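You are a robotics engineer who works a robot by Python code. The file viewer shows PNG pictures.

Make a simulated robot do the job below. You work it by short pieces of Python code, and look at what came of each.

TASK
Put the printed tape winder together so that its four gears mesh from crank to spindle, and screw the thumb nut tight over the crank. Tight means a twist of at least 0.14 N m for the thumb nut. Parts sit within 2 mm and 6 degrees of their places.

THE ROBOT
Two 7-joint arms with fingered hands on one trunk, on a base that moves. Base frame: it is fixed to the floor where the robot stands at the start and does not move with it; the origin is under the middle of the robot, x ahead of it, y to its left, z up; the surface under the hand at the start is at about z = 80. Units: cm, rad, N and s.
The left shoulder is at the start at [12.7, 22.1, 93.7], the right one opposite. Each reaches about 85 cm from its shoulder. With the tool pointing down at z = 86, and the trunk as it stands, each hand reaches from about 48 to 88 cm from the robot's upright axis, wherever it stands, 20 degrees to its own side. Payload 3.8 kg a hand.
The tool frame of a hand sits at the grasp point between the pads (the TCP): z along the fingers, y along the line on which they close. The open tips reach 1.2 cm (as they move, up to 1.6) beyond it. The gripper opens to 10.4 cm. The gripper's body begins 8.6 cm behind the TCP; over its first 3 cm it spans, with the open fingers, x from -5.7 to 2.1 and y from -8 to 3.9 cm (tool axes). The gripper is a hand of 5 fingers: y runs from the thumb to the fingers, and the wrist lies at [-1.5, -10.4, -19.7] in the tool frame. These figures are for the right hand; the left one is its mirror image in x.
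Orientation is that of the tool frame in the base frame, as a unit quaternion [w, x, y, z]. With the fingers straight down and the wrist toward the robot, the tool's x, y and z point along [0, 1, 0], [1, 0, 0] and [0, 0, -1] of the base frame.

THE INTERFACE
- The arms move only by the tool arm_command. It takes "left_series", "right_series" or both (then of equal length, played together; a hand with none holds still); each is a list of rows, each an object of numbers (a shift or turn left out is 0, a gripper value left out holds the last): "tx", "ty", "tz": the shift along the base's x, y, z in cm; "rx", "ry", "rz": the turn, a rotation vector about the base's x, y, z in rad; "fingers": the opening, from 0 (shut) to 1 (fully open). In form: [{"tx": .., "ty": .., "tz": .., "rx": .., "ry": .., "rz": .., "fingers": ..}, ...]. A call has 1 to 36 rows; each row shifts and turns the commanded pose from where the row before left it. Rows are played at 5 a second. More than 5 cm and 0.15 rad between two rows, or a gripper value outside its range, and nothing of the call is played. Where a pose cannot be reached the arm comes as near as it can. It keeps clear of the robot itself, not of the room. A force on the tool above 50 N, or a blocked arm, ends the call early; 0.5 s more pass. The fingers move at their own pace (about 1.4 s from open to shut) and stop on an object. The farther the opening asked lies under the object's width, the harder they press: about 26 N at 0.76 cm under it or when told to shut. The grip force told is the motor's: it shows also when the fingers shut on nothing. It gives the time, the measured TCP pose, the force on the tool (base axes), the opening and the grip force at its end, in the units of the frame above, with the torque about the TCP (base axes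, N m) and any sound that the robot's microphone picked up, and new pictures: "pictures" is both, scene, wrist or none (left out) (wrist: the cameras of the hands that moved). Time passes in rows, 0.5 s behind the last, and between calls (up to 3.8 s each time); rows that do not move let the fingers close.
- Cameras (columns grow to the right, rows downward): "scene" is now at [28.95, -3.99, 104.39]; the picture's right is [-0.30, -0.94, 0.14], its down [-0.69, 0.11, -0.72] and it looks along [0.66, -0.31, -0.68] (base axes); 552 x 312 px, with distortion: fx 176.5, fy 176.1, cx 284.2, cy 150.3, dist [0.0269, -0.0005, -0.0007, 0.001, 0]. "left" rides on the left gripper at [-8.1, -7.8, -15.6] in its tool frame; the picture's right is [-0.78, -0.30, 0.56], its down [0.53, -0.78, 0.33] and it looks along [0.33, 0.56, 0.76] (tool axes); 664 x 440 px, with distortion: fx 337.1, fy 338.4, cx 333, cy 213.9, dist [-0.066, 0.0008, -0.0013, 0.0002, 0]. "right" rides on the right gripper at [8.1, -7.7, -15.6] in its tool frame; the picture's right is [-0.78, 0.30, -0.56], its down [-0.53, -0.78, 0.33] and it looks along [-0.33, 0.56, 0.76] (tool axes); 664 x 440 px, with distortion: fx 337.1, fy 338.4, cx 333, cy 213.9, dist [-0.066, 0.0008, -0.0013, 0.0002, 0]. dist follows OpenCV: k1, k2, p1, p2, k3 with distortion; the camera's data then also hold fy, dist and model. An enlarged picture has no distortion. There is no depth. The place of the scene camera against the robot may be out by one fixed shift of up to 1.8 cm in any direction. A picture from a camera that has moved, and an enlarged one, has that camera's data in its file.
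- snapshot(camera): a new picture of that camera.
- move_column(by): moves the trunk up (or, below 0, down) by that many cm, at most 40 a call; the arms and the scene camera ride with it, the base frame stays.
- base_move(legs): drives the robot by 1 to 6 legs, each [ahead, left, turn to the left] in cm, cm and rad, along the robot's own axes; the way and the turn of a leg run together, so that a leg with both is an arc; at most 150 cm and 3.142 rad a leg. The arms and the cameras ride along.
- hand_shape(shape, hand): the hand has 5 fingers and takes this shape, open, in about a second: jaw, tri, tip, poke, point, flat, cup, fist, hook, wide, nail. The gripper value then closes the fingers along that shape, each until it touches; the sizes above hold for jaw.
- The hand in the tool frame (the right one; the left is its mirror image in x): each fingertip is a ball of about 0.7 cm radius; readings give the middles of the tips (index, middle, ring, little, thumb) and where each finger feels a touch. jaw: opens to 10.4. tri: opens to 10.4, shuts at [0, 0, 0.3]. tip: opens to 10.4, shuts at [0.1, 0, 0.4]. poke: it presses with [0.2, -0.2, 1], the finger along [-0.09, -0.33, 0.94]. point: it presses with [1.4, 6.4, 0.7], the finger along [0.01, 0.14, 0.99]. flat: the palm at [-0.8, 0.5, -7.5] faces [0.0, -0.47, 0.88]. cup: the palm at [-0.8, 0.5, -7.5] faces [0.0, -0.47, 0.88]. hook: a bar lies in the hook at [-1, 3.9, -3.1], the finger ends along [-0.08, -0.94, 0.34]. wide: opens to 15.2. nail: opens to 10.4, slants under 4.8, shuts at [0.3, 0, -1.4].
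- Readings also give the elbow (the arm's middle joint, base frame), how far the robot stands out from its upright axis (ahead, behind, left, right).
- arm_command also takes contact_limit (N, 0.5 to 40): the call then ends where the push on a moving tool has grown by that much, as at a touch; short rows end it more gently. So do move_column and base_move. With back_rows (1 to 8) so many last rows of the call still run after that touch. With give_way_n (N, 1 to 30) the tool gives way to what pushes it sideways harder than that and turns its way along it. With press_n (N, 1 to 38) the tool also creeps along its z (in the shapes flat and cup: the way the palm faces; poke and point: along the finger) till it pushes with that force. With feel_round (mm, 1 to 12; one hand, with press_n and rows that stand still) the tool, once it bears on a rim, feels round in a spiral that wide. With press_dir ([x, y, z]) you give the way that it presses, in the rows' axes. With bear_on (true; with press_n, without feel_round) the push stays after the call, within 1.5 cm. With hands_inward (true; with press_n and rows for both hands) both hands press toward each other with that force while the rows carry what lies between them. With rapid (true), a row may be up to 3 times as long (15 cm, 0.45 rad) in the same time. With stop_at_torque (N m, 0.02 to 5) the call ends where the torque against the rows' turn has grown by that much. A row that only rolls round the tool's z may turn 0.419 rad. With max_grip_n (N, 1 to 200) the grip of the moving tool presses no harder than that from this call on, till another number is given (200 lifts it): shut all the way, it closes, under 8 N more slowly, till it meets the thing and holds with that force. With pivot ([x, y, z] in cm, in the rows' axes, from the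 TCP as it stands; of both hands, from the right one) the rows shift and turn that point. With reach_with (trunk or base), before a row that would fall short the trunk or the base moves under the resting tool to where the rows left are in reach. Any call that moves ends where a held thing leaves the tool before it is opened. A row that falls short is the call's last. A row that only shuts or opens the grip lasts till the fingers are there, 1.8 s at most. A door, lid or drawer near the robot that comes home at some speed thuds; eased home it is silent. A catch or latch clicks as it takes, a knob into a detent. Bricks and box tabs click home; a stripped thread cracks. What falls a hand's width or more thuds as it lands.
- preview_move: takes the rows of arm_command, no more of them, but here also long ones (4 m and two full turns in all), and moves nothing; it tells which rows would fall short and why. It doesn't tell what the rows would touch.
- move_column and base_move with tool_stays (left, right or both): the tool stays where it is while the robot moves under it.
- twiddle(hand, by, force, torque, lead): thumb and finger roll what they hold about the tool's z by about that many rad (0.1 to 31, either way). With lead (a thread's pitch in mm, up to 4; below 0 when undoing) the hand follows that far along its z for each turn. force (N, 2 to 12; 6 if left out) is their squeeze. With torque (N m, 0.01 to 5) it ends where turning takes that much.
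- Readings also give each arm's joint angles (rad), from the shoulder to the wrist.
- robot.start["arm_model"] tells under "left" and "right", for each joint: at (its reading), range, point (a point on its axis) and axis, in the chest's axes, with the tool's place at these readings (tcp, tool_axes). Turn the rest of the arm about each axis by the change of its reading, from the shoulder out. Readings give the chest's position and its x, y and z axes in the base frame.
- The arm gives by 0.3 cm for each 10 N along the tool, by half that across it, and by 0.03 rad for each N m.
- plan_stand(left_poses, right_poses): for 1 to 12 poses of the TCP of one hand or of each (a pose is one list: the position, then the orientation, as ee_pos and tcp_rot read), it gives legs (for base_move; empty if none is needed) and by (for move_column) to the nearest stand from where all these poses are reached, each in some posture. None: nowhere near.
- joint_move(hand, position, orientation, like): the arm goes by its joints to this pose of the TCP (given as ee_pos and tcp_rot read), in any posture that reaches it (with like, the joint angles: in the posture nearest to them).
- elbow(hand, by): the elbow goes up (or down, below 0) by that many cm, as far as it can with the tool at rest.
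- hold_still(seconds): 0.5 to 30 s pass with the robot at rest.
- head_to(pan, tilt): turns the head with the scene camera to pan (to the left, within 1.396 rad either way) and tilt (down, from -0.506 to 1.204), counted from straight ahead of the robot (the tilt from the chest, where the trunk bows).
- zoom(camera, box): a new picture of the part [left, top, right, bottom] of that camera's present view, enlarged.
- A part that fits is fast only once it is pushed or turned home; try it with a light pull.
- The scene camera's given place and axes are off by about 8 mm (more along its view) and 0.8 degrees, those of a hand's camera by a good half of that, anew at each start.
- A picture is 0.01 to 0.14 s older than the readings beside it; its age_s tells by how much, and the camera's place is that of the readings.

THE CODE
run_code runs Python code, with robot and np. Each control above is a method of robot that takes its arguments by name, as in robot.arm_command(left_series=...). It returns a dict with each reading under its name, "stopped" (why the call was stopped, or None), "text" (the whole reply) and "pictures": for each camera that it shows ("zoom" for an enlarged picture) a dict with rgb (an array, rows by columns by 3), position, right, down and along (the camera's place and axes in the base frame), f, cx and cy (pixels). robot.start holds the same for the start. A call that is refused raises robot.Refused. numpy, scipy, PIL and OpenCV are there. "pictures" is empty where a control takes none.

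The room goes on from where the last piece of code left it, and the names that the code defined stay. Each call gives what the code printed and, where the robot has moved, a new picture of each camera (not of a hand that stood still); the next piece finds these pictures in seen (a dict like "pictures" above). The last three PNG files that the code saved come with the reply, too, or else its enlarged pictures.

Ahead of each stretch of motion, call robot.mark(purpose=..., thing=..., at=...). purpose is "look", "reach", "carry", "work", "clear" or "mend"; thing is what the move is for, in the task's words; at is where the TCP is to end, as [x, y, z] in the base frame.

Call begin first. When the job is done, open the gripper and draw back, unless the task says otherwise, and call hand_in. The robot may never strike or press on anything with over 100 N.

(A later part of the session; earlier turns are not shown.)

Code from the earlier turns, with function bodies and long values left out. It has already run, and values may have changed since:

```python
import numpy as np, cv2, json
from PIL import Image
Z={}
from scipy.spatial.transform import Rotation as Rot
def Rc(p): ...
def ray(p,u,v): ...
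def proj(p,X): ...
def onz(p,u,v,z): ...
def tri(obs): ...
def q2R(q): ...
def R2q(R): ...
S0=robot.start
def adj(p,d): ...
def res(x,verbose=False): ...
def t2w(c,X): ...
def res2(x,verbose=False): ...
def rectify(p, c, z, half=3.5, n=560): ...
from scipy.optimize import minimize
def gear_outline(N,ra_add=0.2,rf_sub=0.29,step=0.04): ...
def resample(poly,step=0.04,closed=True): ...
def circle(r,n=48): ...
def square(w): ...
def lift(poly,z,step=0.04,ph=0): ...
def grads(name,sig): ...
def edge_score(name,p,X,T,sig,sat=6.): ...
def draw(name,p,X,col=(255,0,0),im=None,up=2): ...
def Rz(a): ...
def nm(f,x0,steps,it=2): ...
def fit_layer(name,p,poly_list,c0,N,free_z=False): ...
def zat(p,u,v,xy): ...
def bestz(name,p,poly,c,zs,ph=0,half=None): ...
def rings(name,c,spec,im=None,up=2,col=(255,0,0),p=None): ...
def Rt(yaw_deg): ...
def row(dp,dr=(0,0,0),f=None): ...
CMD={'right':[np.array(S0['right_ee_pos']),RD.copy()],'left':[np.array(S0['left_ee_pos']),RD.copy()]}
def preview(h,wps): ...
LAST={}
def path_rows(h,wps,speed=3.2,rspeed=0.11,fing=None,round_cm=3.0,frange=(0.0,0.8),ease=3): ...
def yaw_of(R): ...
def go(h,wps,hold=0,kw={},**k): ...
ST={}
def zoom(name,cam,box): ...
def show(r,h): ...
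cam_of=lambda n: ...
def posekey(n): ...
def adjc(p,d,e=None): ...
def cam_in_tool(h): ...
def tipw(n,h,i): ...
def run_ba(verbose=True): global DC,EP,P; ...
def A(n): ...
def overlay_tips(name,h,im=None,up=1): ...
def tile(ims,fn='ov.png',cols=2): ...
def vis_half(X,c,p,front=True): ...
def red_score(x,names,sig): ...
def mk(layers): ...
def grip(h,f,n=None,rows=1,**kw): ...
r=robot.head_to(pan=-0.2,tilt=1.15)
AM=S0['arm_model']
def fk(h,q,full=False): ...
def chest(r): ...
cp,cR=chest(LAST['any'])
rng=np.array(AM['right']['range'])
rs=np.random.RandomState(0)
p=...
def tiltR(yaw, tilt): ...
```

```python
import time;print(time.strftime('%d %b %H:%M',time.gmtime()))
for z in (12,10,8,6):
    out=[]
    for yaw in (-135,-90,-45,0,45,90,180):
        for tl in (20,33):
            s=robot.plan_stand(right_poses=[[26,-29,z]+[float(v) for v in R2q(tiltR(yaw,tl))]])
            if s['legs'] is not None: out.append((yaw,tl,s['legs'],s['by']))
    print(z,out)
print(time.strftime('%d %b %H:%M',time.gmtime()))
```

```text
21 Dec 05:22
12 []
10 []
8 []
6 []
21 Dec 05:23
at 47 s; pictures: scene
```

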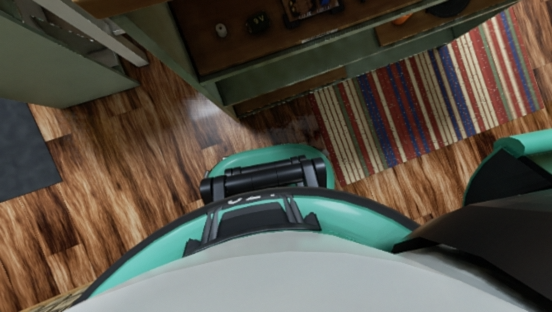

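```python
def pv(h,wps): 
    return preview(h,wps)
for yaw in (-90,-45,0):
  for z in (14,10,6):
    t=pv('right',[([35,-50,80],tiltR(yaw/2,0)),([25,-45,45],tiltR(yaw,14)),([16,-36,z],tiltR(yaw,24))])
    print(yaw,z,t,'\n')
```

```text
-90 14 right hand would fall short: row 2, 3 (row 2: joint 4 at its end (1 is at the shoulder); short by 33.4 cm and 0.733 rad; another posture of the arm reaches the last pose; with reach_with the robot looks for a place from which the rows are in reach)
right fingertips at the last pose, as now bent (base frame): [[16.7, -36.1, 13.5], [14.9, -36.0, 13.6], [13.4, -38.1, 20.1], [12.2, -38.2, 20.6], [15.9, -35.7, 13.9]] 

-90 10 right hand would fall short: row 2, 3 (row 2: joint 4 at its end (1 is at the shoulder); short by 33.4 cm and 0.733 rad; the last pose is in reach with the trunk moved by -5.0 cm; with reach_with the robot looks for a place from which the rows are in reach)
right fingertips at the last pose, as now bent (base frame): [[16.7, -36.1, 9.5], [14.9, -36.0, 9.6], [13.4, -38.1, 16.1], [12.2, -38.2, 16.6], [15.9, -35.7, 9.9]] 

-90 6 right hand would fall short: row 2, 3 (row 2: joint 4 at its end (1 is at the shoulder); short by 33.4 cm and 0.733 rad; the last pose is in reach with the trunk moved by -5.0 cm; with reach_with the robot looks for a place from which the rows are in reach)
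right fingertips at the last pose, as now bent (base frame): [[16.7, -36.1, 5.5], [14.9, -36.0, 5.6], [13.4, -38.1, 12.1], [12.2, -38.2, 12.6], [15.9, -35.7, 5.9]] 

-45 14 right hand would fall short: row 3 (row 3: the arm would meet the robot's body; short by 13.3 cm and 0.07 rad; another posture of the arm reaches the last pose; with reach_with the robot looks for a place from which the rows are in reach)
right fingertips at the last pose, as now bent (base frame): [[16.6, -35.5, 13.5], [15.3, -36.7, 13.6], [15.7, -39.3, 20.1], [14.9, -40.2, 20.6], [15.7, -35.8, 13.9]] 

-45 10 right hand would fall short: row 3 (row 3: the arm is stretched; short by 0.7 cm and 0.0 rad; the last pose is in reach with the trunk moved by -5.0 cm; with reach_with the robot looks for a place from which the rows are in reach)
right fingertips at the last pose, as now bent (base frame): [[16.6, -35.5, 9.5], [15.3, -36.7, 9.6], [15.7, -39.3, 16.1], [14.9, -40.2, 16.6], [15.7, -35.8, 9.9]] 

-45 6 right hand would fall short: row 3 (row 3: the arm is stretched; short by 5.3 cm and 0.017 rad; the last pose is in reach with the trunk moved by -5.0 cm; with reach_with the robot looks for a place from which the rows are in reach)
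right fingertips at the last pose, as now bent (base frame): [[16.6, -35.5, 5.5], [15.3, -36.7, 5.6], [15.7, -39.3, 12.1], [14.9, -40.2, 12.6], [15.7, -35.8, 5.9]] 

0 14 right hand would fall short: row 1, 2, 3 (row 1: joint 7 at its end (1 is at the shoulder); short by 10.4 cm and 0.087 rad; another posture of the arm reaches the last pose; with reach_with the robot looks for a place from which the rows are in reach)
right fingertips at the last pose, as now bent (base frame): [[16.0, -35.1, 13.5], [16.0, -36.9, 13.6], [18.1, -38.4, 20.1], [18.2, -39.6, 20.6], [15.7, -35.9, 13.9]] 

0 10 right hand would fall short: row 1, 2, 3 (row 1: joint 7 at its end (1 is at the shoulder); short by 10.4 cm and 0.087 rad; the last pose is in reach with the trunk moved by -5.0 cm; with reach_with the robot looks for a place from which the rows are in reach)
right fingertips at the last pose, as now bent (base frame): [[16.0, -35.1, 9.5], [16.0, -36.9, 9.6], [18.1, -38.4, 16.1], [18.2, -39.6, 16.6], [15.7, -35.9, 9.9]] 

0 6 right hand would fall short: row 1, 2, 3 (row 1: joint 7 at its end (1 is at the shoulder); short by 10.4 cm and 0.087 rad; the last pose is in reach with the trunk moved by -5.0 cm; with reach_with the robot looks for a place from which the rows are in reach)
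right fingertips at the last pose, as now bent (base frame): [[16.0, -35.1, 5.5], [16.0, -36.9, 5.6], [18.1, -38.4, 12.1], [18.2, -39.6, 12.6], [15.7, -35.9, 5.9]]
at 52 s; pictures: scene
```

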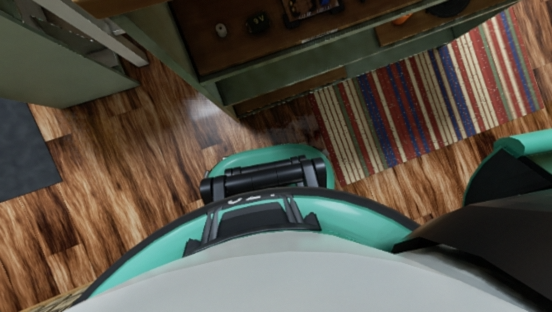

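```python
def ok_low(p,R):
    t=pv('right',[(p,R)]).split('\n')[0]
    return ('trunk moved by' in t) or ('every row' in t) or ('another posture of the arm reaches' in t), t
def alignR(p,yaw,sh=np.array([15,-22.2,88.5])):
    # wrist on the line from the shoulder to p
    R=tiltR(yaw,28);w=R@np.array([-1.5,-10.4,-19.7]);w/=np.linalg.norm(w);d=sh-np.array(p);d/=np.linalg.norm(d)
    ax=np.cross(w,d);return Rot.from_rotvec(ax/np.linalg.norm(ax)*np.arccos(w@d)).as_matrix()@R
for xy in ((16,-36),(16,-32),(20,-30),(26,-29),(26,-24)):
    for yaw in (-90,0,90):
        lo,hi=1.0,9.0
        if not ok_low([*xy,hi],alignR([*xy,hi],yaw))[0]: print(xy,yaw,'no');continue
        for k in range(5):
            m=(lo+hi)/2
            if ok_low([*xy,m],alignR([*xy,m],yaw))[0]: hi=m
            else: lo=m
        print(xy,yaw,hi)
```

```text
(16, -36) -90 3.5
(16, -36) 0 3.5
(16, -36) 90 3.5
(16, -32) -90 3.0
(16, -32) 0 3.0
(16, -32) 90 no
(20, -30) -90 2.75
(20, -30) 0 2.75
(20, -30) 90 no
(26, -29) -90 3.25
(26, -29) 0 3.25
(26, -29) 90 3.25
(26, -24) -90 5.5
(26, -24) 0 5.25
(26, -24) 90 no
at 82 s; pictures: scene
```

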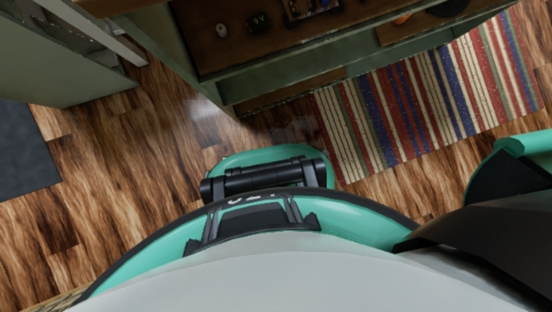

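```python
sh=np.array([12.746,-22.26,93.626])
for xy in ((16,-36),(26,-29)):
    lo,hi=7.0,13.0
    for k in range(6):
        m=(lo+hi)/2;t=ok_low([*xy,m],alignR([*xy,m],-45,sh))[1]
        if 'another posture of the arm reaches' in t or 'every row' in t: hi=m
        else: lo=m
    print(xy,hi,'model',sh[2]-np.sqrt(84.646**2-((np.array(xy)-sh[:2])**2).sum()))
for xy in ((10,-36),(16,-36),(22,-36),(28,-36),(34,-36)):
    lo,hi=2.0,8.0
    for k in range(6):
        m=(lo+hi)/2
        if ok_low([*xy,m],alignR([*xy,m],-45))[0]: hi=m
        else: lo=m
    print(xy,hi)
zoom('s6_c','scene',[304,122,330,144])
im=Z['s6_c']['rgb'].astype(float);Image.fromarray(np.clip(255*(im/im.max())**0.6,0,255).astype(np.uint8)).save('ov.png')
```

```text
(16, -36) 10.09375 model 10.166014378146457
(26, -29) 10.28125 model 10.29623820986886
(10, -36) 3.5
(16, -36) 3.40625
(22, -36) 3.59375
(28, -36) 4.34375
(34, -36) 5.46875
at 99 s; pictures: scene, s6_c.png, ov.png
```

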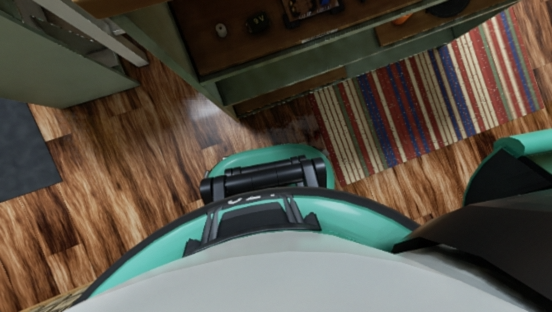

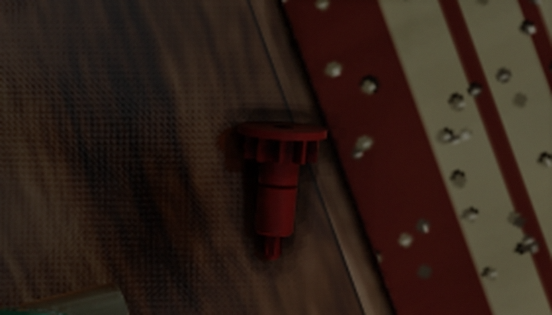

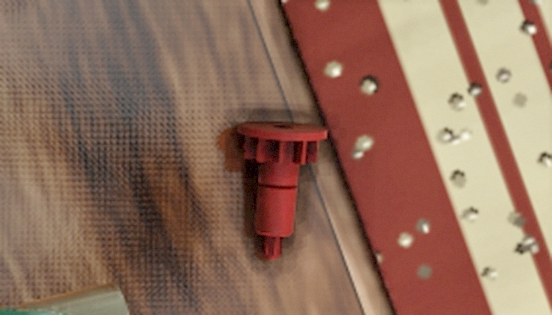

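```python
Z['s0']=S0['pictures']['scene'];ST['s0']=S0
for u,v in ((36,292),(512,108),(100,86),(413,67)): print('table',onz(A('s0'),u,v,80.1))
for u,v in ((61,266),(409,141)): print('board',onz(A('s0'),u,v,81.4))
pc=A('s6_c')
fl=onz(pc,282,127,1.65);pin=onz(pc,272,258,0.45);print('flange',fl,'pin',pin,np.linalg.norm(fl-pin),np.degrees(np.arctan2(*(fl-pin)[1::-1])))
print('flange dia',np.linalg.norm(onz(pc,236,128,1.65)-onz(pc,328,133,1.65)))
zoom('s6_d','scene',[270,125,350,190])
im=Z['s6_d']['rgb'].astype(float);im=np.clip(255*(im/im.max())**0.6,0,255).astype(np.uint8);im=cv2.resize(im,None,fx=2,fy=2,interpolation=cv2.INTER_CUBIC)
for X in range(0,40,5):
    for Y in range(-40,0,5):
        uv=proj(A('s6_d'),[X,Y,0])[0]*2;cv2.circle(im,(int(uv[0]),int(uv[1])),2,(255,255,0),-1);cv2.putText(im,f'{X},{Y}',(int(uv[0])+3,int(uv[1])),0,0.35,(255,255,255),1)
Image.fromarray(im).save('ov.png')
for xy in ((14,-30),(17,-29),(19,-28),(21,-27),(21,-29),(23,-26),(23,-28)):
    o=[]
    for yaw in (-110,-70):
        lo,hi=2.0,4.0
        if not ok_low([*xy,hi],alignR([*xy,hi],yaw))[0]: o.append(None);continue
        for k in range(5):
            m=(lo+hi)/2
            if ok_low([*xy,m],alignR([*xy,m],yaw))[0]: hi=m
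            else: lo=m
        o.append(hi)
    print(xy,o)
```

```text
table [38.251 12.85  80.1  ]
table [  60.414 -107.71    80.1  ]
table [79.465 20.797 80.1  ]
table [ 101.279 -101.507   80.1  ]
board [39.469 11.078 81.4  ]
board [ 49.476 -44.698  81.4  ]
flange [ 27.136 -29.695   1.65 ] pin [ 22.194 -28.742   0.45 ] 5.174772889299042 -10.921108919688406
flange dia 3.650070112200236
(14, -30) [None, None]
(17, -29) [None, None]
(19, -28) [None, None]
(21, -27) [None, None]
(21, -29) [2.6875, 2.6875]
(23, -26) [None, None]
(23, -28) [2.75, 2.75]
at 115 s; pictures: scene, s6_d.png, ov.png
```

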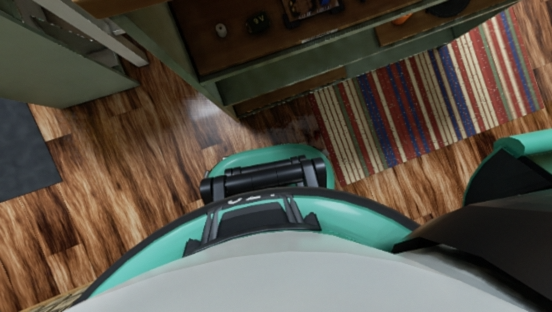

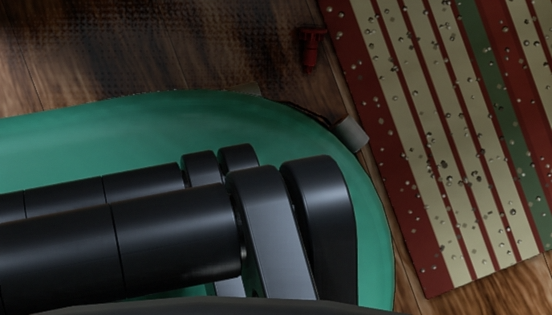

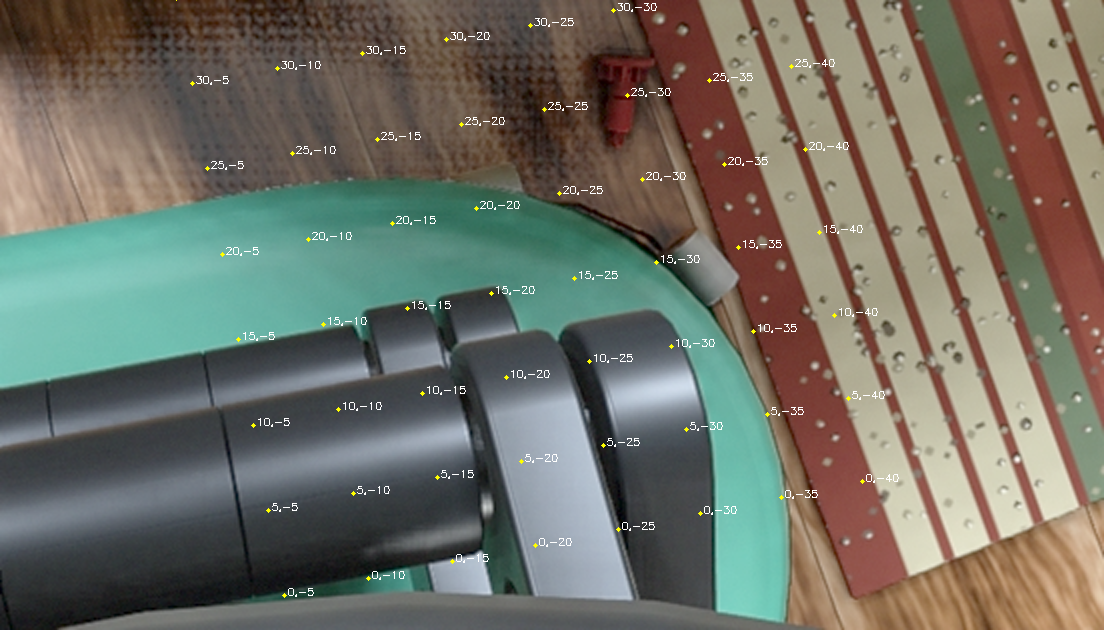

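```python
def pvrows(h,wps,**k):
    rows,p,R=path_rows(h,wps,**k);t=robot.preview_move(**{h+'_series':rows})['text'];return len(rows),t.split('\n')[0]
for yaw_mid in (-25,-40):
  for yend in (-11,-25):
    wps=[([51,-21,96],10),([32,-44,95],tiltR(yaw_mid,5)),([29,-43,55],tiltR(yaw_mid,22)),([25,-35,22],tiltR(yend,28))]
    print(yaw_mid,yend,pvrows('right',wps,speed=4.6,rspeed=0.14,round_cm=10))
```

```text
-25 -11 (26, 'right hand would fall short: row 12, 13, 14, 15, 17, 25, 26 (row 12: joint 4 at its end (1 is at the shoulder); short by 1.2 cm and 0.0 rad; another posture of the arm reaches the last pose; with reach_with the robot looks for a place from which the rows are in reach)')
-25 -25 (26, 'right hand would fall short: row 12, 13, 14, 15, 17, 25, 26 (row 12: joint 4 at its end (1 is at the shoulder); short by 1.2 cm and 0.0 rad; another posture of the arm reaches the last pose; with reach_with the robot looks for a place from which the rows are in reach)')
-40 -11 (26, 'right hand would fall short: row 12, 13, 14, 15, 16, 17, 18, 19, 20, 21, 22, 23 (row 12: joint 4 at its end (1 is at the shoulder); short by 4.0 cm and 0.035 rad; another posture of the arm reaches the last pose; with reach_with the robot looks for a place from which the rows are in reach)')
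-40 -25 (26, 'right hand would fall short: row 12, 13, 14, 15, 16, 17, 18, 19, 20, 21, 22, 23, 25 (row 12: joint 4 at its end (1 is at the shoulder); short by 4.0 cm and 0.035 rad; another posture of the arm reaches the last pose; with reach_with the robot looks for a place from which the rows are in reach)')
at 118 s; pictures: scene
```

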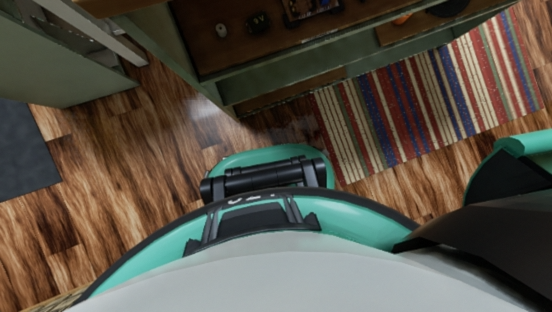

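```python
for yaw_mid in (-25,-40):
  for pend,yend in (([25,-35,22],-11),([26,-37,22],-11),([26,-37,22],-25),([25,-35,16],-11)):
    wps=[([51,-21,96],10),([36,-52,95],tiltR(yaw_mid,5)),([32,-52,58],tiltR(yaw_mid,22)),(pend,tiltR(yend,28))]
    print(yaw_mid,pend,yend,pvrows('right',wps,speed=4.6,rspeed=0.14,round_cm=10))
```

```text
-25 [25, -35, 22] -11 (28, 'every row is in reach')
-25 [26, -37, 22] -11 (28, 'every row is in reach')
-25 [26, -37, 22] -25 (28, 'every row is in reach')
-25 [25, -35, 16] -11 (29, 'every row is in reach')
-40 [25, -35, 22] -11 (28, 'every row is in reach')
-40 [26, -37, 22] -11 (28, 'every row is in reach')
-40 [26, -37, 22] -25 (28, 'every row is in reach')
-40 [25, -35, 16] -11 (29, 'every row is in reach')
at 123 s; pictures: scene
```

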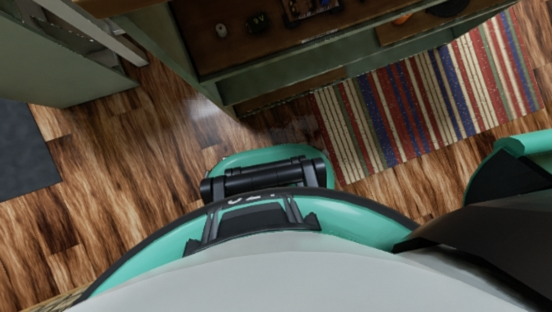

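```python
robot.mark(purpose='mend',thing='red spindle gear',at=[25,-35,14])
wps=[([51,-21,96],10),([36,-52,95],tiltR(-30,5)),([32,-52,58],tiltR(-30,22)),([25,-35,19],tiltR(-11,28))]
r=go('right',wps,speed=4.2,rspeed=0.14,round_cm=10,fing=0.7,frange=(0.2,1),kw=dict(max_grip_n=4))
if not r['stopped']:
    r=robot.move_column(by=-5);print(r['text'])
    CMD['right']=[np.array(r['right_ee_pos']),q2R(r['right_tcp_rot'])];CMD['left']=[np.array(r['left_ee_pos']),q2R(r['left_tcp_rot'])];show(r,'right')
```

```text
t 124.6 stopped stopped in row 2 (right hand): the held thing left the tool; the commanded pose is now the measured one | pos [54.91, -18.08, 88.16] cmd [ 54.91 -18.08  88.16] yaw 20.0/-11.0 z [-0.004 -0.002 -1.   ] F [-0.8, 0.1, -0.5] T [-0.04, -0.03, 0.02] w 0.01 grip 7.8
   tips [[0.87, 0.29, 0.41], [-1.04, 0.21, 0.4], [-2.54, -0.52, -6.53], [-3.63, -0.61, -7.06], [0.01, -0.34, 0.15]] q [1.897, 1.1, -1.002, 2.107, -1.749, 1.489, -2.52] {}
at 125 s; pictures: scene
```

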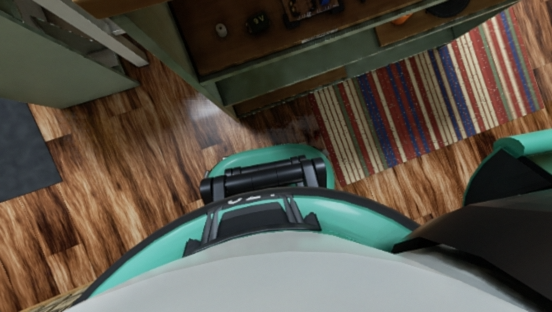

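```python
def sync(r,hs=('right','left')):
    for h in hs: CMD[h]=[np.array(r[h+'_ee_pos']),q2R(r[h+'_tcp_rot'])]
def go(h,wps,hold=0,kw={},**k):
    rows,p,R=path_rows(h,wps,**k);rows+=[row([0,0,0])]*hold
    r=robot.arm_command(**{h+'_series':rows},**kw)
    if r['stopped']: sync(r,(h,))
    else: CMD[h]=[p,R]
    show(r,h);return r
sync(r,('right',))
r=go('right',wps,speed=4.2,rspeed=0.14,round_cm=10,fing=0.7,frange=(0.15,1),kw=dict(max_grip_n=4))
if not r['stopped']:
    r=robot.move_column(by=-5);print(r['text']);sync(r);show(r,'right')
```

```text
t 131.7 stopped None | pos [24.96, -34.85, 18.78] cmd [ 25. -35.  19.] yaw -11.1/-11.0 z [-0.463  0.092 -0.882] F [-0.5, -0.3, -1.4] T [0.01, -0.02, 0.0] w 7.29 grip 0.1
   tips [[0.72, 4.19, 0.42], [-0.97, 4.33, 0.41], [-2.48, -0.65, -5.43], [-3.57, -0.94, -6.18], [0.02, -4.41, 0.24]] q [0.576, 0.852, -1.433, 1.124, -2.836, 0.319, -1.763] {}
clock: 132.9
left_ee_pos: [55.11, 8.94, 98.39]
left_tcp_rot: [0.0, 0.706, 0.708, 0.002]
left_wrist_force: [0.4, -0.5, -1.0]
left_ft_torque: [-0.01, -0.04, 0.01]
left_gripper_width: 10.4
left_grip_force: 0.0
left_shape: jaw
left_fingertips: [[-0.54, 5.75, 0.3], [1.06, 5.83, 0.42], [2.8, 6.0, 0.01], [4.24, 5.64, -1.92], [-0.03, -5.83, 0.19]]
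left_joint angles: [2.445, 0.555, -0.99, 1.752, 1.365, -2.016, 1.073]
left_elbow: [39.4, 35.22, 97.39]
right_ee_pos: [24.92, -34.95, 14.08]
right_tcp_rot: [-0.186, 0.749, 0.617, -0.155]
right_wrist_force: [0.2, -0.5, -0.1]
right_ft_torque: [0.0, -0.03, -0.01]
right_gripper_width: 7.29
right_grip_force: 0.0
right_shape: tri
right_fingertips: [[0.72, 4.19, 0.42], [-0.97, 4.33, 0.41], [-2.48, -0.65, -5.43], [-3.57, -0.94, -6.18], [0.02, -4.41, 0.24]]
right_joint angles: [0.403, 0.895, -1.066, 1.269, -2.862, 0.389, -1.953]
right_elbow: [14.11, -43.5, 66.78]
trunk travel left (down, up): [0.0, 45.6]
robot x, y, heading: [0.01, 0.27, 0.0]
stands out: [62.6, 31.7, 43.1, 50.3]
chest position: [11.81, -0.06, 88.93]
chest axes: [[0.8598, 0.0001, -0.5107], [0.0, 1.0, 0.0001], [0.5107, -0.0001, 0.8598]]
head pan, tilt: [-0.202, 1.15]
t 132.9 stopped None | pos [24.92, -34.95, 14.08] cmd [ 24.92 -34.95  14.08] yaw -11.1/-11.1 z [-0.462  0.087 -0.883] F [0.2, -0.5, -0.1] T [0.0, -0.03, -0.01] w 7.29 grip 0.0
   tips [[0.72, 4.19, 0.42], [-0.97, 4.33, 0.41], [-2.48, -0.65, -5.43], [-3.57, -0.94, -6.18], [0.02, -4.41, 0.24]] q [0.403, 0.895, -1.066, 1.269, -2.862, 0.389, -1.953] {}
at 133 s; pictures: scene, right, left
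```

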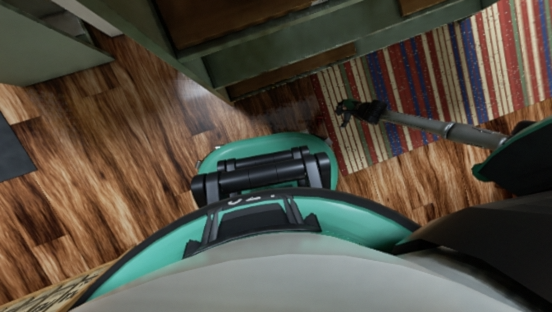

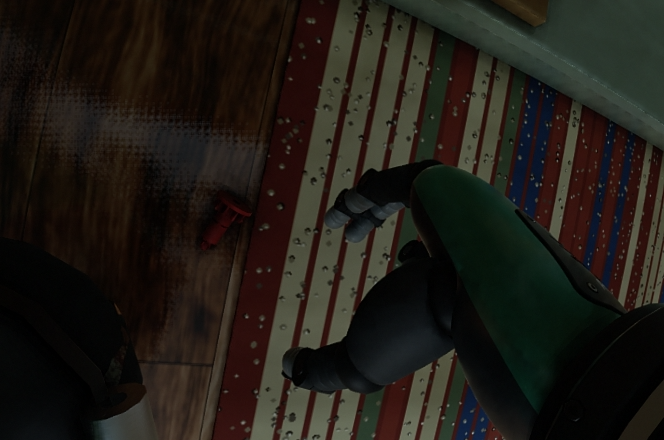

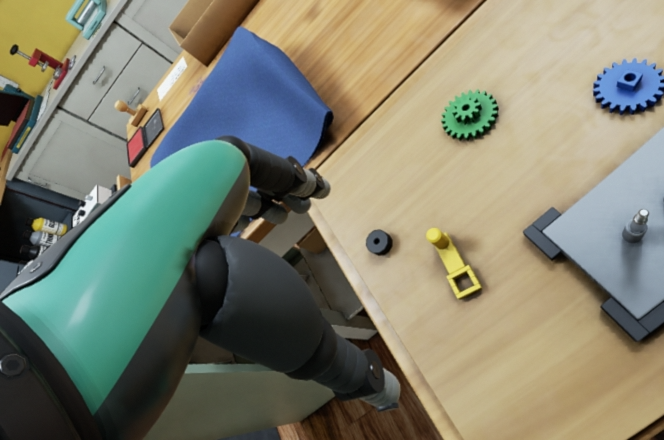

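```python
def bright(im,g=0.6,top=None):
    im=im.astype(float);top=top or np.percentile(im,99.8);return np.clip(255*(im/top)**g,0,255).astype(np.uint8)
Z['r7']=seen['right'];ST['r7']=LAST['any'];Z['l7']=seen['left'];ST['l7']=LAST['any'];Z['s7']=seen['scene'];ST['s7']=LAST['any']
zoom('r7_red','right',[175,182,285,258]);zoom('s7_red','scene',[295,92,355,140])
ps,Rs=cam_in_tool('right');print(ps,ps.mean(0),ps.std(0));print([np.degrees(Rot.from_matrix(Rs[0].T@R).as_rotvec()) for R in Rs])
print(cam_in_tool('left')[0])
tile([bright(Z['r7_red']['rgb']),bright(Z['s7_red']['rgb']),bright(Z['r7']['rgb'])])
```

```text
[[  8.284  -7.809 -15.547]
 [  8.126  -7.864 -15.509]
 [  8.043  -7.77  -15.458]
 [  8.046  -7.761 -15.458]
 [  8.196  -7.709 -15.438]
 [  8.202  -7.696 -15.449]
 [  8.043  -7.722 -15.523]] [  8.134  -7.762 -15.483] [0.089 0.055 0.039]
[array([0., 0., 0.]), array([ 0.095, -0.163, -0.005]), array([ 0.218, -0.146,  0.005]), array([ 0.218, -0.14 ,  0.016]), array([ 0.381, -0.379, -0.244]), array([ 0.394, -0.374, -0.249]), array([ 0.288, -0.316, -0.102])]
[[ -8.22   -7.75  -15.51 ]
 [ -8.23   -7.75  -15.51 ]
 [ -7.943  -7.798 -15.735]]
at 133 s; pictures: r7_red.png, s7_red.png, ov.png
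```

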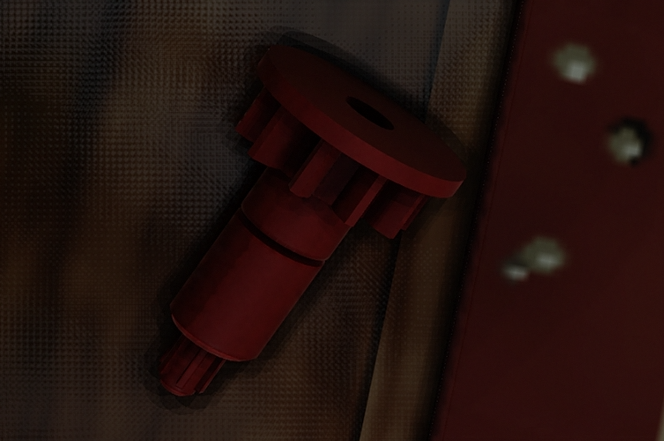

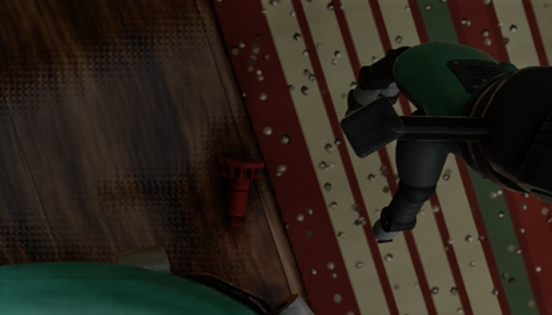

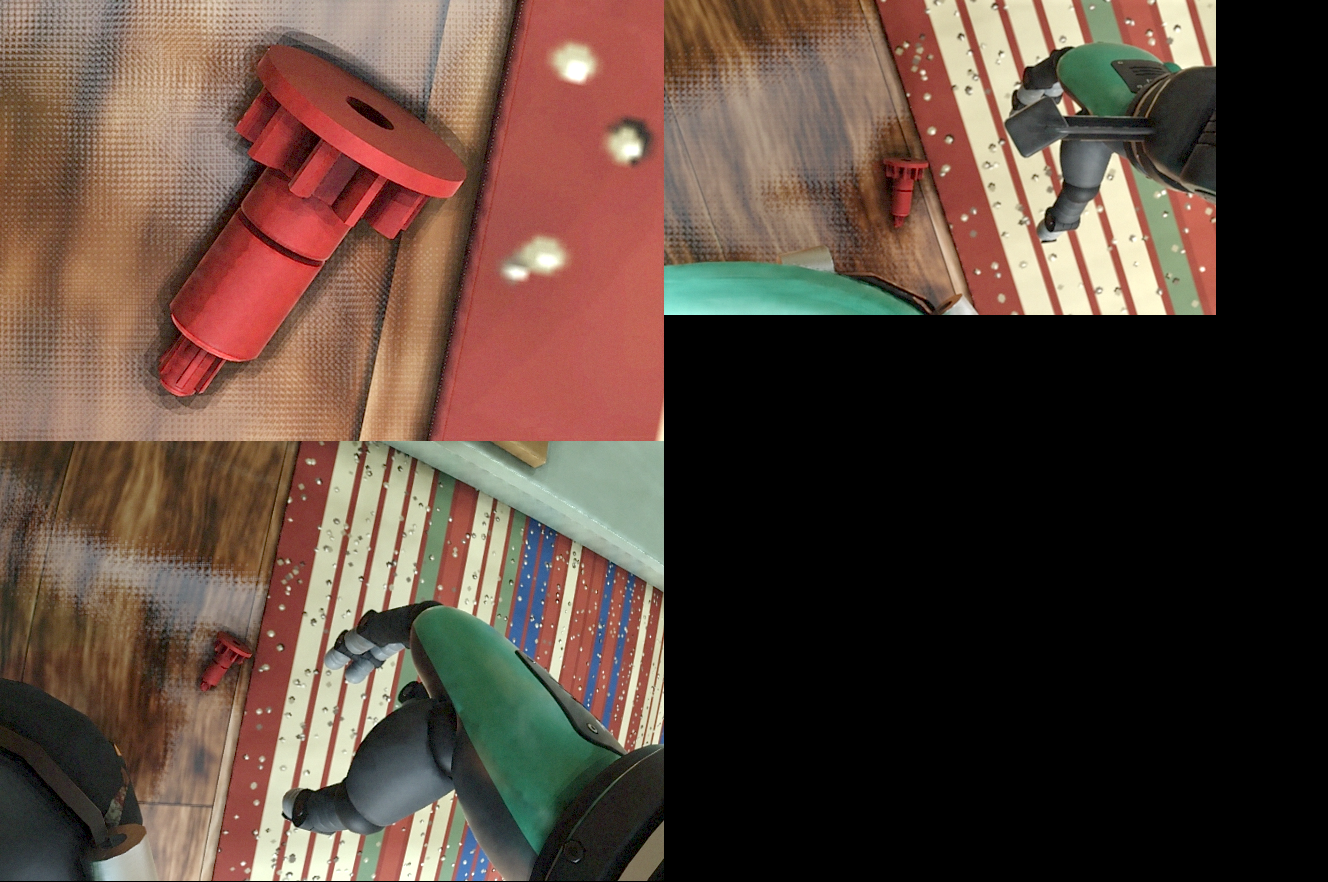

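```python
CIT={'right':(np.array([8.13,-7.75,-15.51]),Rot.from_matrix(np.array(cam_in_tool('right')[1])).mean().as_matrix()),
     'left':(np.array([-8.1,-7.78,-15.61]),Rot.from_matrix(np.array(cam_in_tool('left')[1])).mean().as_matrix())}
def toolpose(n,h):
    """tool pose for a picture: mean of the TCP reading and the one implied by the camera's place"""
    S=ST[n];R1=q2R(S[h+'_tcp_rot']);p1=np.array(S[h+'_ee_pos'])
    if cam_of(n)!=h[0]: return p1,R1
    R2=Rc(Z[n])@CIT[h][1].T;p2=np.array(Z[n]['position'])-R2@CIT[h][0]
    return (p1+p2)/2,Rot.from_matrix(np.array([R1,R2])).mean().as_matrix()
def B(n,pose=None):
    c=cam_of(n)
    if c=='s': return adjc(Z[n],DC['s'])
    h={'r':'right','l':'left'}[c];p,R=pose or toolpose(n,h);q=dict(Z[n]);q['position']=p+R@CIT[h][0];q['right'],q['down'],q['along']=(R@CIT[h][1]).T
    return adjc(q,DC[c])
def rot2(poly,ph): c,s=np.cos(ph),np.sin(ph);return poly@np.array([[c,s],[-s,c]])
from matplotlib.path import Path as MPath
```

```text
Traceback (most recent call last):
  File "code40", line 16, in <module>
    from matplotlib.path import Path as MPath
ModuleNotFoundError: No module named 'matplotlib'
at 133 s; pictures: none, as the robot has not moved
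```

```python
class Part:
    def __init__(s,prisms,holes=(),step=0.04):
        # prisms: (polygon, z0, z1, round?) ; holes: (polygon, z) rims that are drawn but do not hide
        s.pr=prisms;s.masks=[];X=[];T=[]
        for poly,z0,z1,rnd in prisms:
            m=np.zeros((1400,1400),np.uint8);cv2.fillPoly(m,[np.round(poly*100+700).astype(np.int32)],1);s.masks.append(cv2.erode(m,np.ones((5,5),np.uint8)))
            for z in (z0,z1):
                x,t=lift(poly,z,step);X.append(x);T.append(t)
        for poly,z in holes:
            x,t=lift(poly,z,step);X.append(x);T.append(t)
        s.X,s.T=np.vstack(X),np.vstack(T);s.step=step
    def inside(s,Q):
        ix=np.clip(np.round(Q[...,0]*100+700).astype(int),0,1399);iy=np.clip(np.round(Q[...,1]*100+700).astype(int),0,1399);o=np.zeros(Q.shape[:-1],bool)
        for (poly,z0,z1,rnd),m in zip(s.pr,s.masks): o|=(m[iy,ix]>0)&(Q[...,2]>z0+0.015)&(Q[...,2]<z1-0.015)
        return o
    def edges(s,cam):
        X=[s.X];T=[s.T]
        for poly,z0,z1,rnd in s.pr:
            zz=np.arange(z0+s.step/2,z1,s.step)
            if rnd:
                c=poly.mean(0);r=np.linalg.norm(poly[0]-c);v=cam[:2]-c;L=np.linalg.norm(v)
                if L>r*1.05:
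                    for sg in (1,-1):
                        a=np.arctan2(v[1],v[0])+sg*np.arccos(r/L);X.append(np.c_[np.full(len(zz),c[0]+r*np.cos(a)),np.full(len(zz),c[1]+r*np.sin(a)),zz]);T.append(np.tile([0,0,1.],(len(zz),1)))
            else:
                e=np.roll(poly,-1,0)-poly;nrm=np.c_[e[:,1],-e[:,0]];f=((cam[:2]-poly)*nrm).sum(1)>0;ep=np.roll(e,1,0);cvx=(ep[:,0]*e[:,1]-ep[:,1]*e[:,0])>0
                for k in np.where((f!=np.roll(f,1))&cvx)[0]: X.append(np.c_[np.tile(poly[k],(len(zz),1)),zz]);T.append(np.tile([0,0,1.],(len(zz),1)))
        X,T=np.vstack(X),np.vstack(T);d=cam-X;d/=np.linalg.norm(d,axis=1)[:,None]
        ts=np.r_[np.arange(0.05,1,0.04),np.arange(1,7,0.08)]
        hid=s.inside(X[:,None]+d[:,None]*ts[None,:,None]).any(1)
        return X[~hid],T[~hid]
PART={}
PART['red']=Part([(circle(1.7),0,0.26,1),(gear_outline(10),0.26,1.22,0),(circle(.75),1.22,2.0,1),(circle(.75),2.05,4.0,1),(circle(.3),4.0,5.15,1)],[(circle(.425),0)])
PART['green']=Part([(gear_outline(22),0,0.8,0),(rot2(gear_outline(10),0.5-0.243),0.8,1.8,0)],[(circle(.425),1.8)])
PART['or']=Part([(gear_outline(18),0,0.8,0),(rot2(gear_outline(10),0.378-0.204),0.8,1.8,0)],[(circle(.425),1.8)])
PART['blue']=Part([(gear_outline(20),0,0.8,0),(rot2(square(1.36),0.392-0.075),0.8,1.6,0)],[(circle(.425),1.6)])
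MASK={}
def fit_pose(part,views,p0,R0,free='xyzabc',sigs=(5,2.5,1.3),step=0.06,sat=6.,cams=None):
    p,R=np.array(p0,float),R0.copy();idx=['xyzabc'.index(c) for c in free];pt=PART[part]
    cams=cams or {n:B(n) for n in views};zc=np.array([0,0,pt.X[:,2].mean()])
    for sig in sigs:
        E={}
        for n in views:
            X,T=pt.edges(R.T@(cams[n]['position']-p));uv=proj(cams[n],X@R.T+p);H,W=Z[n]['rgb'].shape[:2]
            m=(uv[:,0]>2)&(uv[:,0]<W-3)&(uv[:,1]>2)&(uv[:,1]<H-3)
            if n in MASK: m&=MASK[n][np.clip(uv[:,1].astype(int),0,H-1),np.clip(uv[:,0].astype(int),0,W-1)]
            E[n]=(X[m],T[m])
        def pose(x):
            v=np.zeros(6);v[idx]=x;R2=Rot.from_rotvec(v[3:]/2).as_matrix()@R;return p+v[:3]+R@zc-R2@zc,R2
        def f(x):
            p2,R2=pose(x);return -sum(edge_score(n,cams[n],E[n][0]@R2.T+p2,E[n][1]@R2.T,sig,sat) for n in views)
        x,fv=nm(f,np.zeros(len(idx)),np.full(len(idx),step*sig/3),it=2);p,R=pose(x)
    return p,R,-fv/sum(len(E[n][0]) for n in views)
def draw_part(n,part,p,R,up=2,im=None,col=(0,255,255),cam=None,br=False):
    cam=cam or B(n);X,T=PART[part].edges(R.T@(cam['position']-p))
    if im is None: im=cv2.resize(bright(Z[n]['rgb']) if br else Z[n]['rgb'],None,fx=up,fy=up,interpolation=cv2.INTER_CUBIC)
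    for u,v in proj(cam,X@R.T+p):
        iu,iv=int(round((u+.5)*up-.5)),int(round((v+.5)*up-.5))
        if 0<=iu<im.shape[1]-1 and 0<=iv<im.shape[0]-1: im[iv:iv+2,iu:iu+2]=col
    return im
def axisR(a,ph=0):
    a=np.array(a,float)/np.linalg.norm(a);x=np.cross([0,0,1.],a) if abs(a[2])<.95 else np.cross([0,1.,0],a);x/=np.linalg.norm(x);return np.c_[x,np.cross(a,x),a]@Rz(ph)
Z['r7_red']['rgb']=bright(Z['r7_red']['rgb'],0.8)
pb=onz(B('r7_red'),370.5,113,1.7);pp=onz(B('r7_red'),177,384,0.45);print(pb,pp,np.linalg.norm(pb-pp))
best=max((fit_pose('red',['r7_red'],pb,axisR(pp-pb,ph),sigs=(3,)) for ph in (0,.16,.32,.48)),key=lambda t:t[2])
pS,RS,sc=fit_pose('red',['r7_red'],best[0],best[1],sigs=(2,1.3));print(pS,RS[:,2],sc,np.degrees(np.arctan2(-RS[1,2],-RS[0,2])),np.degrees(np.arcsin(RS[2,2])))
Image.fromarray(draw_part('r7_red','red',pS,RS)).save('ov.png')
```

```text
[ 27.453 -29.737   1.7  ] [ 22.561 -28.75    0.45 ] 5.1442445371109295
[ 27.437 -29.686   2.024] [-0.954  0.192 -0.232] 0.6130127031521595 -11.402760484328471 -13.407867847466933
at 133 s; pictures: ov.png
```

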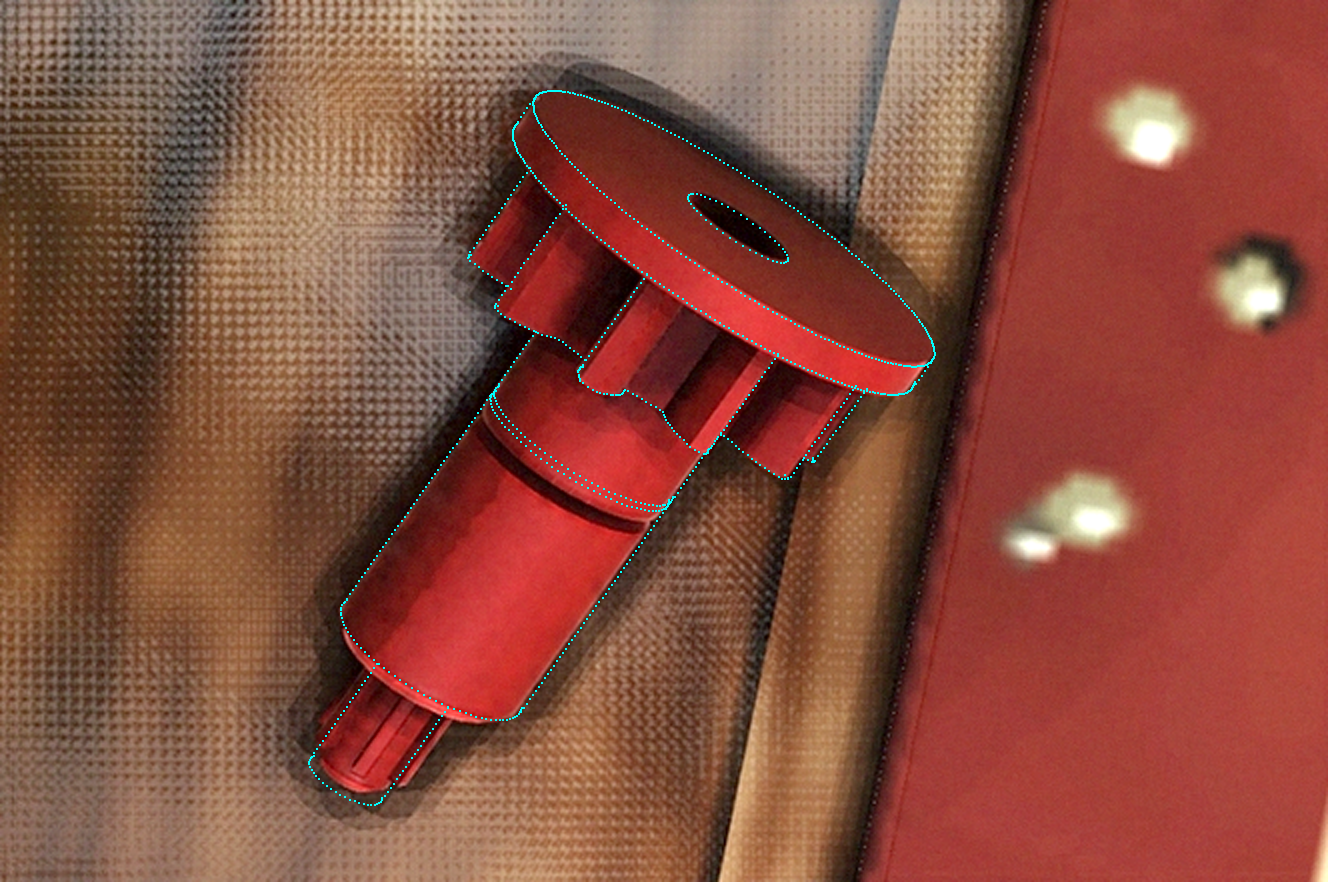

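```python
def arc_ball(b):
    b_=np.radians(b)
    c=np.array([0.14+3.29*np.sin(b_),3.29*np.cos(b_)]) if b<=0 else np.array([0.40+3.29*np.sin(b_)-0.26*np.cos(b_),3.29*np.cos(b_)+0.26*np.sin(b_)])
    g=np.radians(max(-25,b-60));return c+0.655*np.array([np.sin(g),np.cos(g)])
def tip_plan(c0,hd,tau,tipT):
    u=np.array([np.cos(np.radians(hd)),np.sin(np.radians(hd)),0]);R=tiltR(hd,tau)
    return R,(lambda b,dz=0,du=0:np.array([c0[0],c0[1],0])+(arc_ball(b)[0]+du)*u+[0,0,arc_ball(b)[1]+dz]-R@tipT)
tipT=np.array([-0.05,4.27,0.4])
for sh_ in ([0,0],[0,-2],[0,-4],[2,-2],[-1,-4],[-2,-5]):
  for tau in (28,34):
    R,tp=tip_plan(np.array([27.45,-29.72])+sh_,-11.4,tau,tipT)
    print(sh_,tau,tp(-14),tp(70),pv('right',[(tp(-14,3),R),(tp(-14),R),(tp(15),R),(tp(45),R),(tp(70),R),(tp(70,0,1.5),R)]).split('\n')[0])
o1,d1=ray(B('r7'),122,402);print(onz(B('r7'),122,402,8),onz(B('r7'),122,402,12),onz(B('s7_red'),287,303,8),onz(B('s7_red'),287,303,12))
```

```text
[0, 0] 28 [ 23.034 -28.779   6.144] [ 27.395 -29.658   4.372] right hand would fall short: row 1, 6 (row 1: joint 5, 7 at its end (1 is at the shoulder); short by 0.8 cm and 0.0 rad; no clear posture reaches the last pose from here; with reach_with the robot looks for a place from which the rows are in reach)
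[0, 0] 34 [ 23.295 -28.831   6.505] [ 27.656 -29.711   4.734] right hand would fall short: row 5, 6 (row 5: joint 7 at its end (1 is at the shoulder); short by 0.5 cm and 0.0 rad; no clear posture reaches the last pose from here; with reach_with the robot looks for a place from which the rows are in reach)
[0, -2] 28 [ 23.034 -30.779   6.144] [ 27.395 -31.658   4.372] right hand would fall short: row 5, 6 (row 5: joint 7 at its end (1 is at the shoulder); short by 0.6 cm and 0.0 rad; no clear posture reaches the last pose from here; with reach_with the robot looks for a place from which the rows are in reach)
[0, -2] 34 [ 23.295 -30.831   6.505] [ 27.656 -31.711   4.734] right hand would fall short: row 5, 6 (row 5: joint 7 at its end (1 is at the shoulder); short by 1.0 cm and 0.0 rad; no clear posture reaches the last pose from here; with reach_with the robot looks for a place from which the rows are in reach)
[0, -4] 28 [ 23.034 -32.779   6.144] [ 27.395 -33.658   4.372] right hand would fall short: row 5, 6 (row 5: the arm is stretched; short by 1.3 cm and 0.0 rad; no clear posture reaches the last pose from here; with reach_with the robot looks for a place from which the rows are in reach)
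[0, -4] 34 [ 23.295 -32.831   6.505] [ 27.656 -33.711   4.734] right hand would fall short: row 5, 6 (row 5: joint 7 at its end (1 is at the shoulder); short by 1.7 cm and 0.0 rad; no clear posture reaches the last pose from here; with reach_with the robot looks for a place from which the rows are in reach)
[2, -2] 28 [ 25.034 -30.779   6.144] [ 29.395 -31.658   4.372] right hand would fall short: row 5, 6 (row 5: the arm is stretched; short by 1.2 cm and 0.0 rad; no clear posture reaches the last pose from here; with reach_with the robot looks for a place from which the rows are in reach)
[2, -2] 34 [ 25.295 -30.831   6.505] [ 29.656 -31.711   4.734] right hand would fall short: row 5, 6 (row 5: joint 7 at its end (1 is at the shoulder); short by 1.6 cm and 0.0 rad; no clear posture reaches the last pose from here; with reach_with the robot looks for a place from which the rows are in reach)
[-1, -4] 28 [ 22.034 -32.779   6.144] [ 26.395 -33.658   4.372] right hand would fall short: row 5, 6 (row 5: the arm is stretched; short by 1.2 cm and 0.0 rad; no clear posture reaches the last pose from here; with reach_with the robot looks for a place from which the rows are in reach)
[-1, -4] 34 [ 22.295 -32.831   6.505] [ 26.656 -33.711   4.734] right hand would fall short: row 5, 6 (row 5: joint 7 at its end (1 is at the shoulder); short by 1.5 cm and 0.0 rad; no clear posture reaches the last pose from here; with reach_with the robot looks for a place from which the rows are in reach)
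[-2, -5] 28 [ 21.034 -33.779   6.144] [ 25.395 -34.658   4.372] right hand would fall short: row 5, 6 (row 5: the arm is stretched; short by 1.2 cm and 0.0 rad; no clear posture reaches the last pose from here; with reach_with the robot looks for a place from which the rows are in reach)
[-2, -5] 34 [ 21.295 -33.831   6.505] [ 25.656 -34.711   4.734] right hand would fall short: row 5, 6 (row 5: joint 7 at its end (1 is at the shoulder); short by 1.7 cm and 0.0 rad; no clear posture reaches the last pose from here; with reach_with the robot looks for a place from which the rows are in reach)
[ 12.465 -27.099   8.   ] [ 15.017 -27.107  12.   ] [ 16.187 -29.625   8.   ] [ 16.599 -28.288  12.   ]
at 133 s; pictures: scene
```

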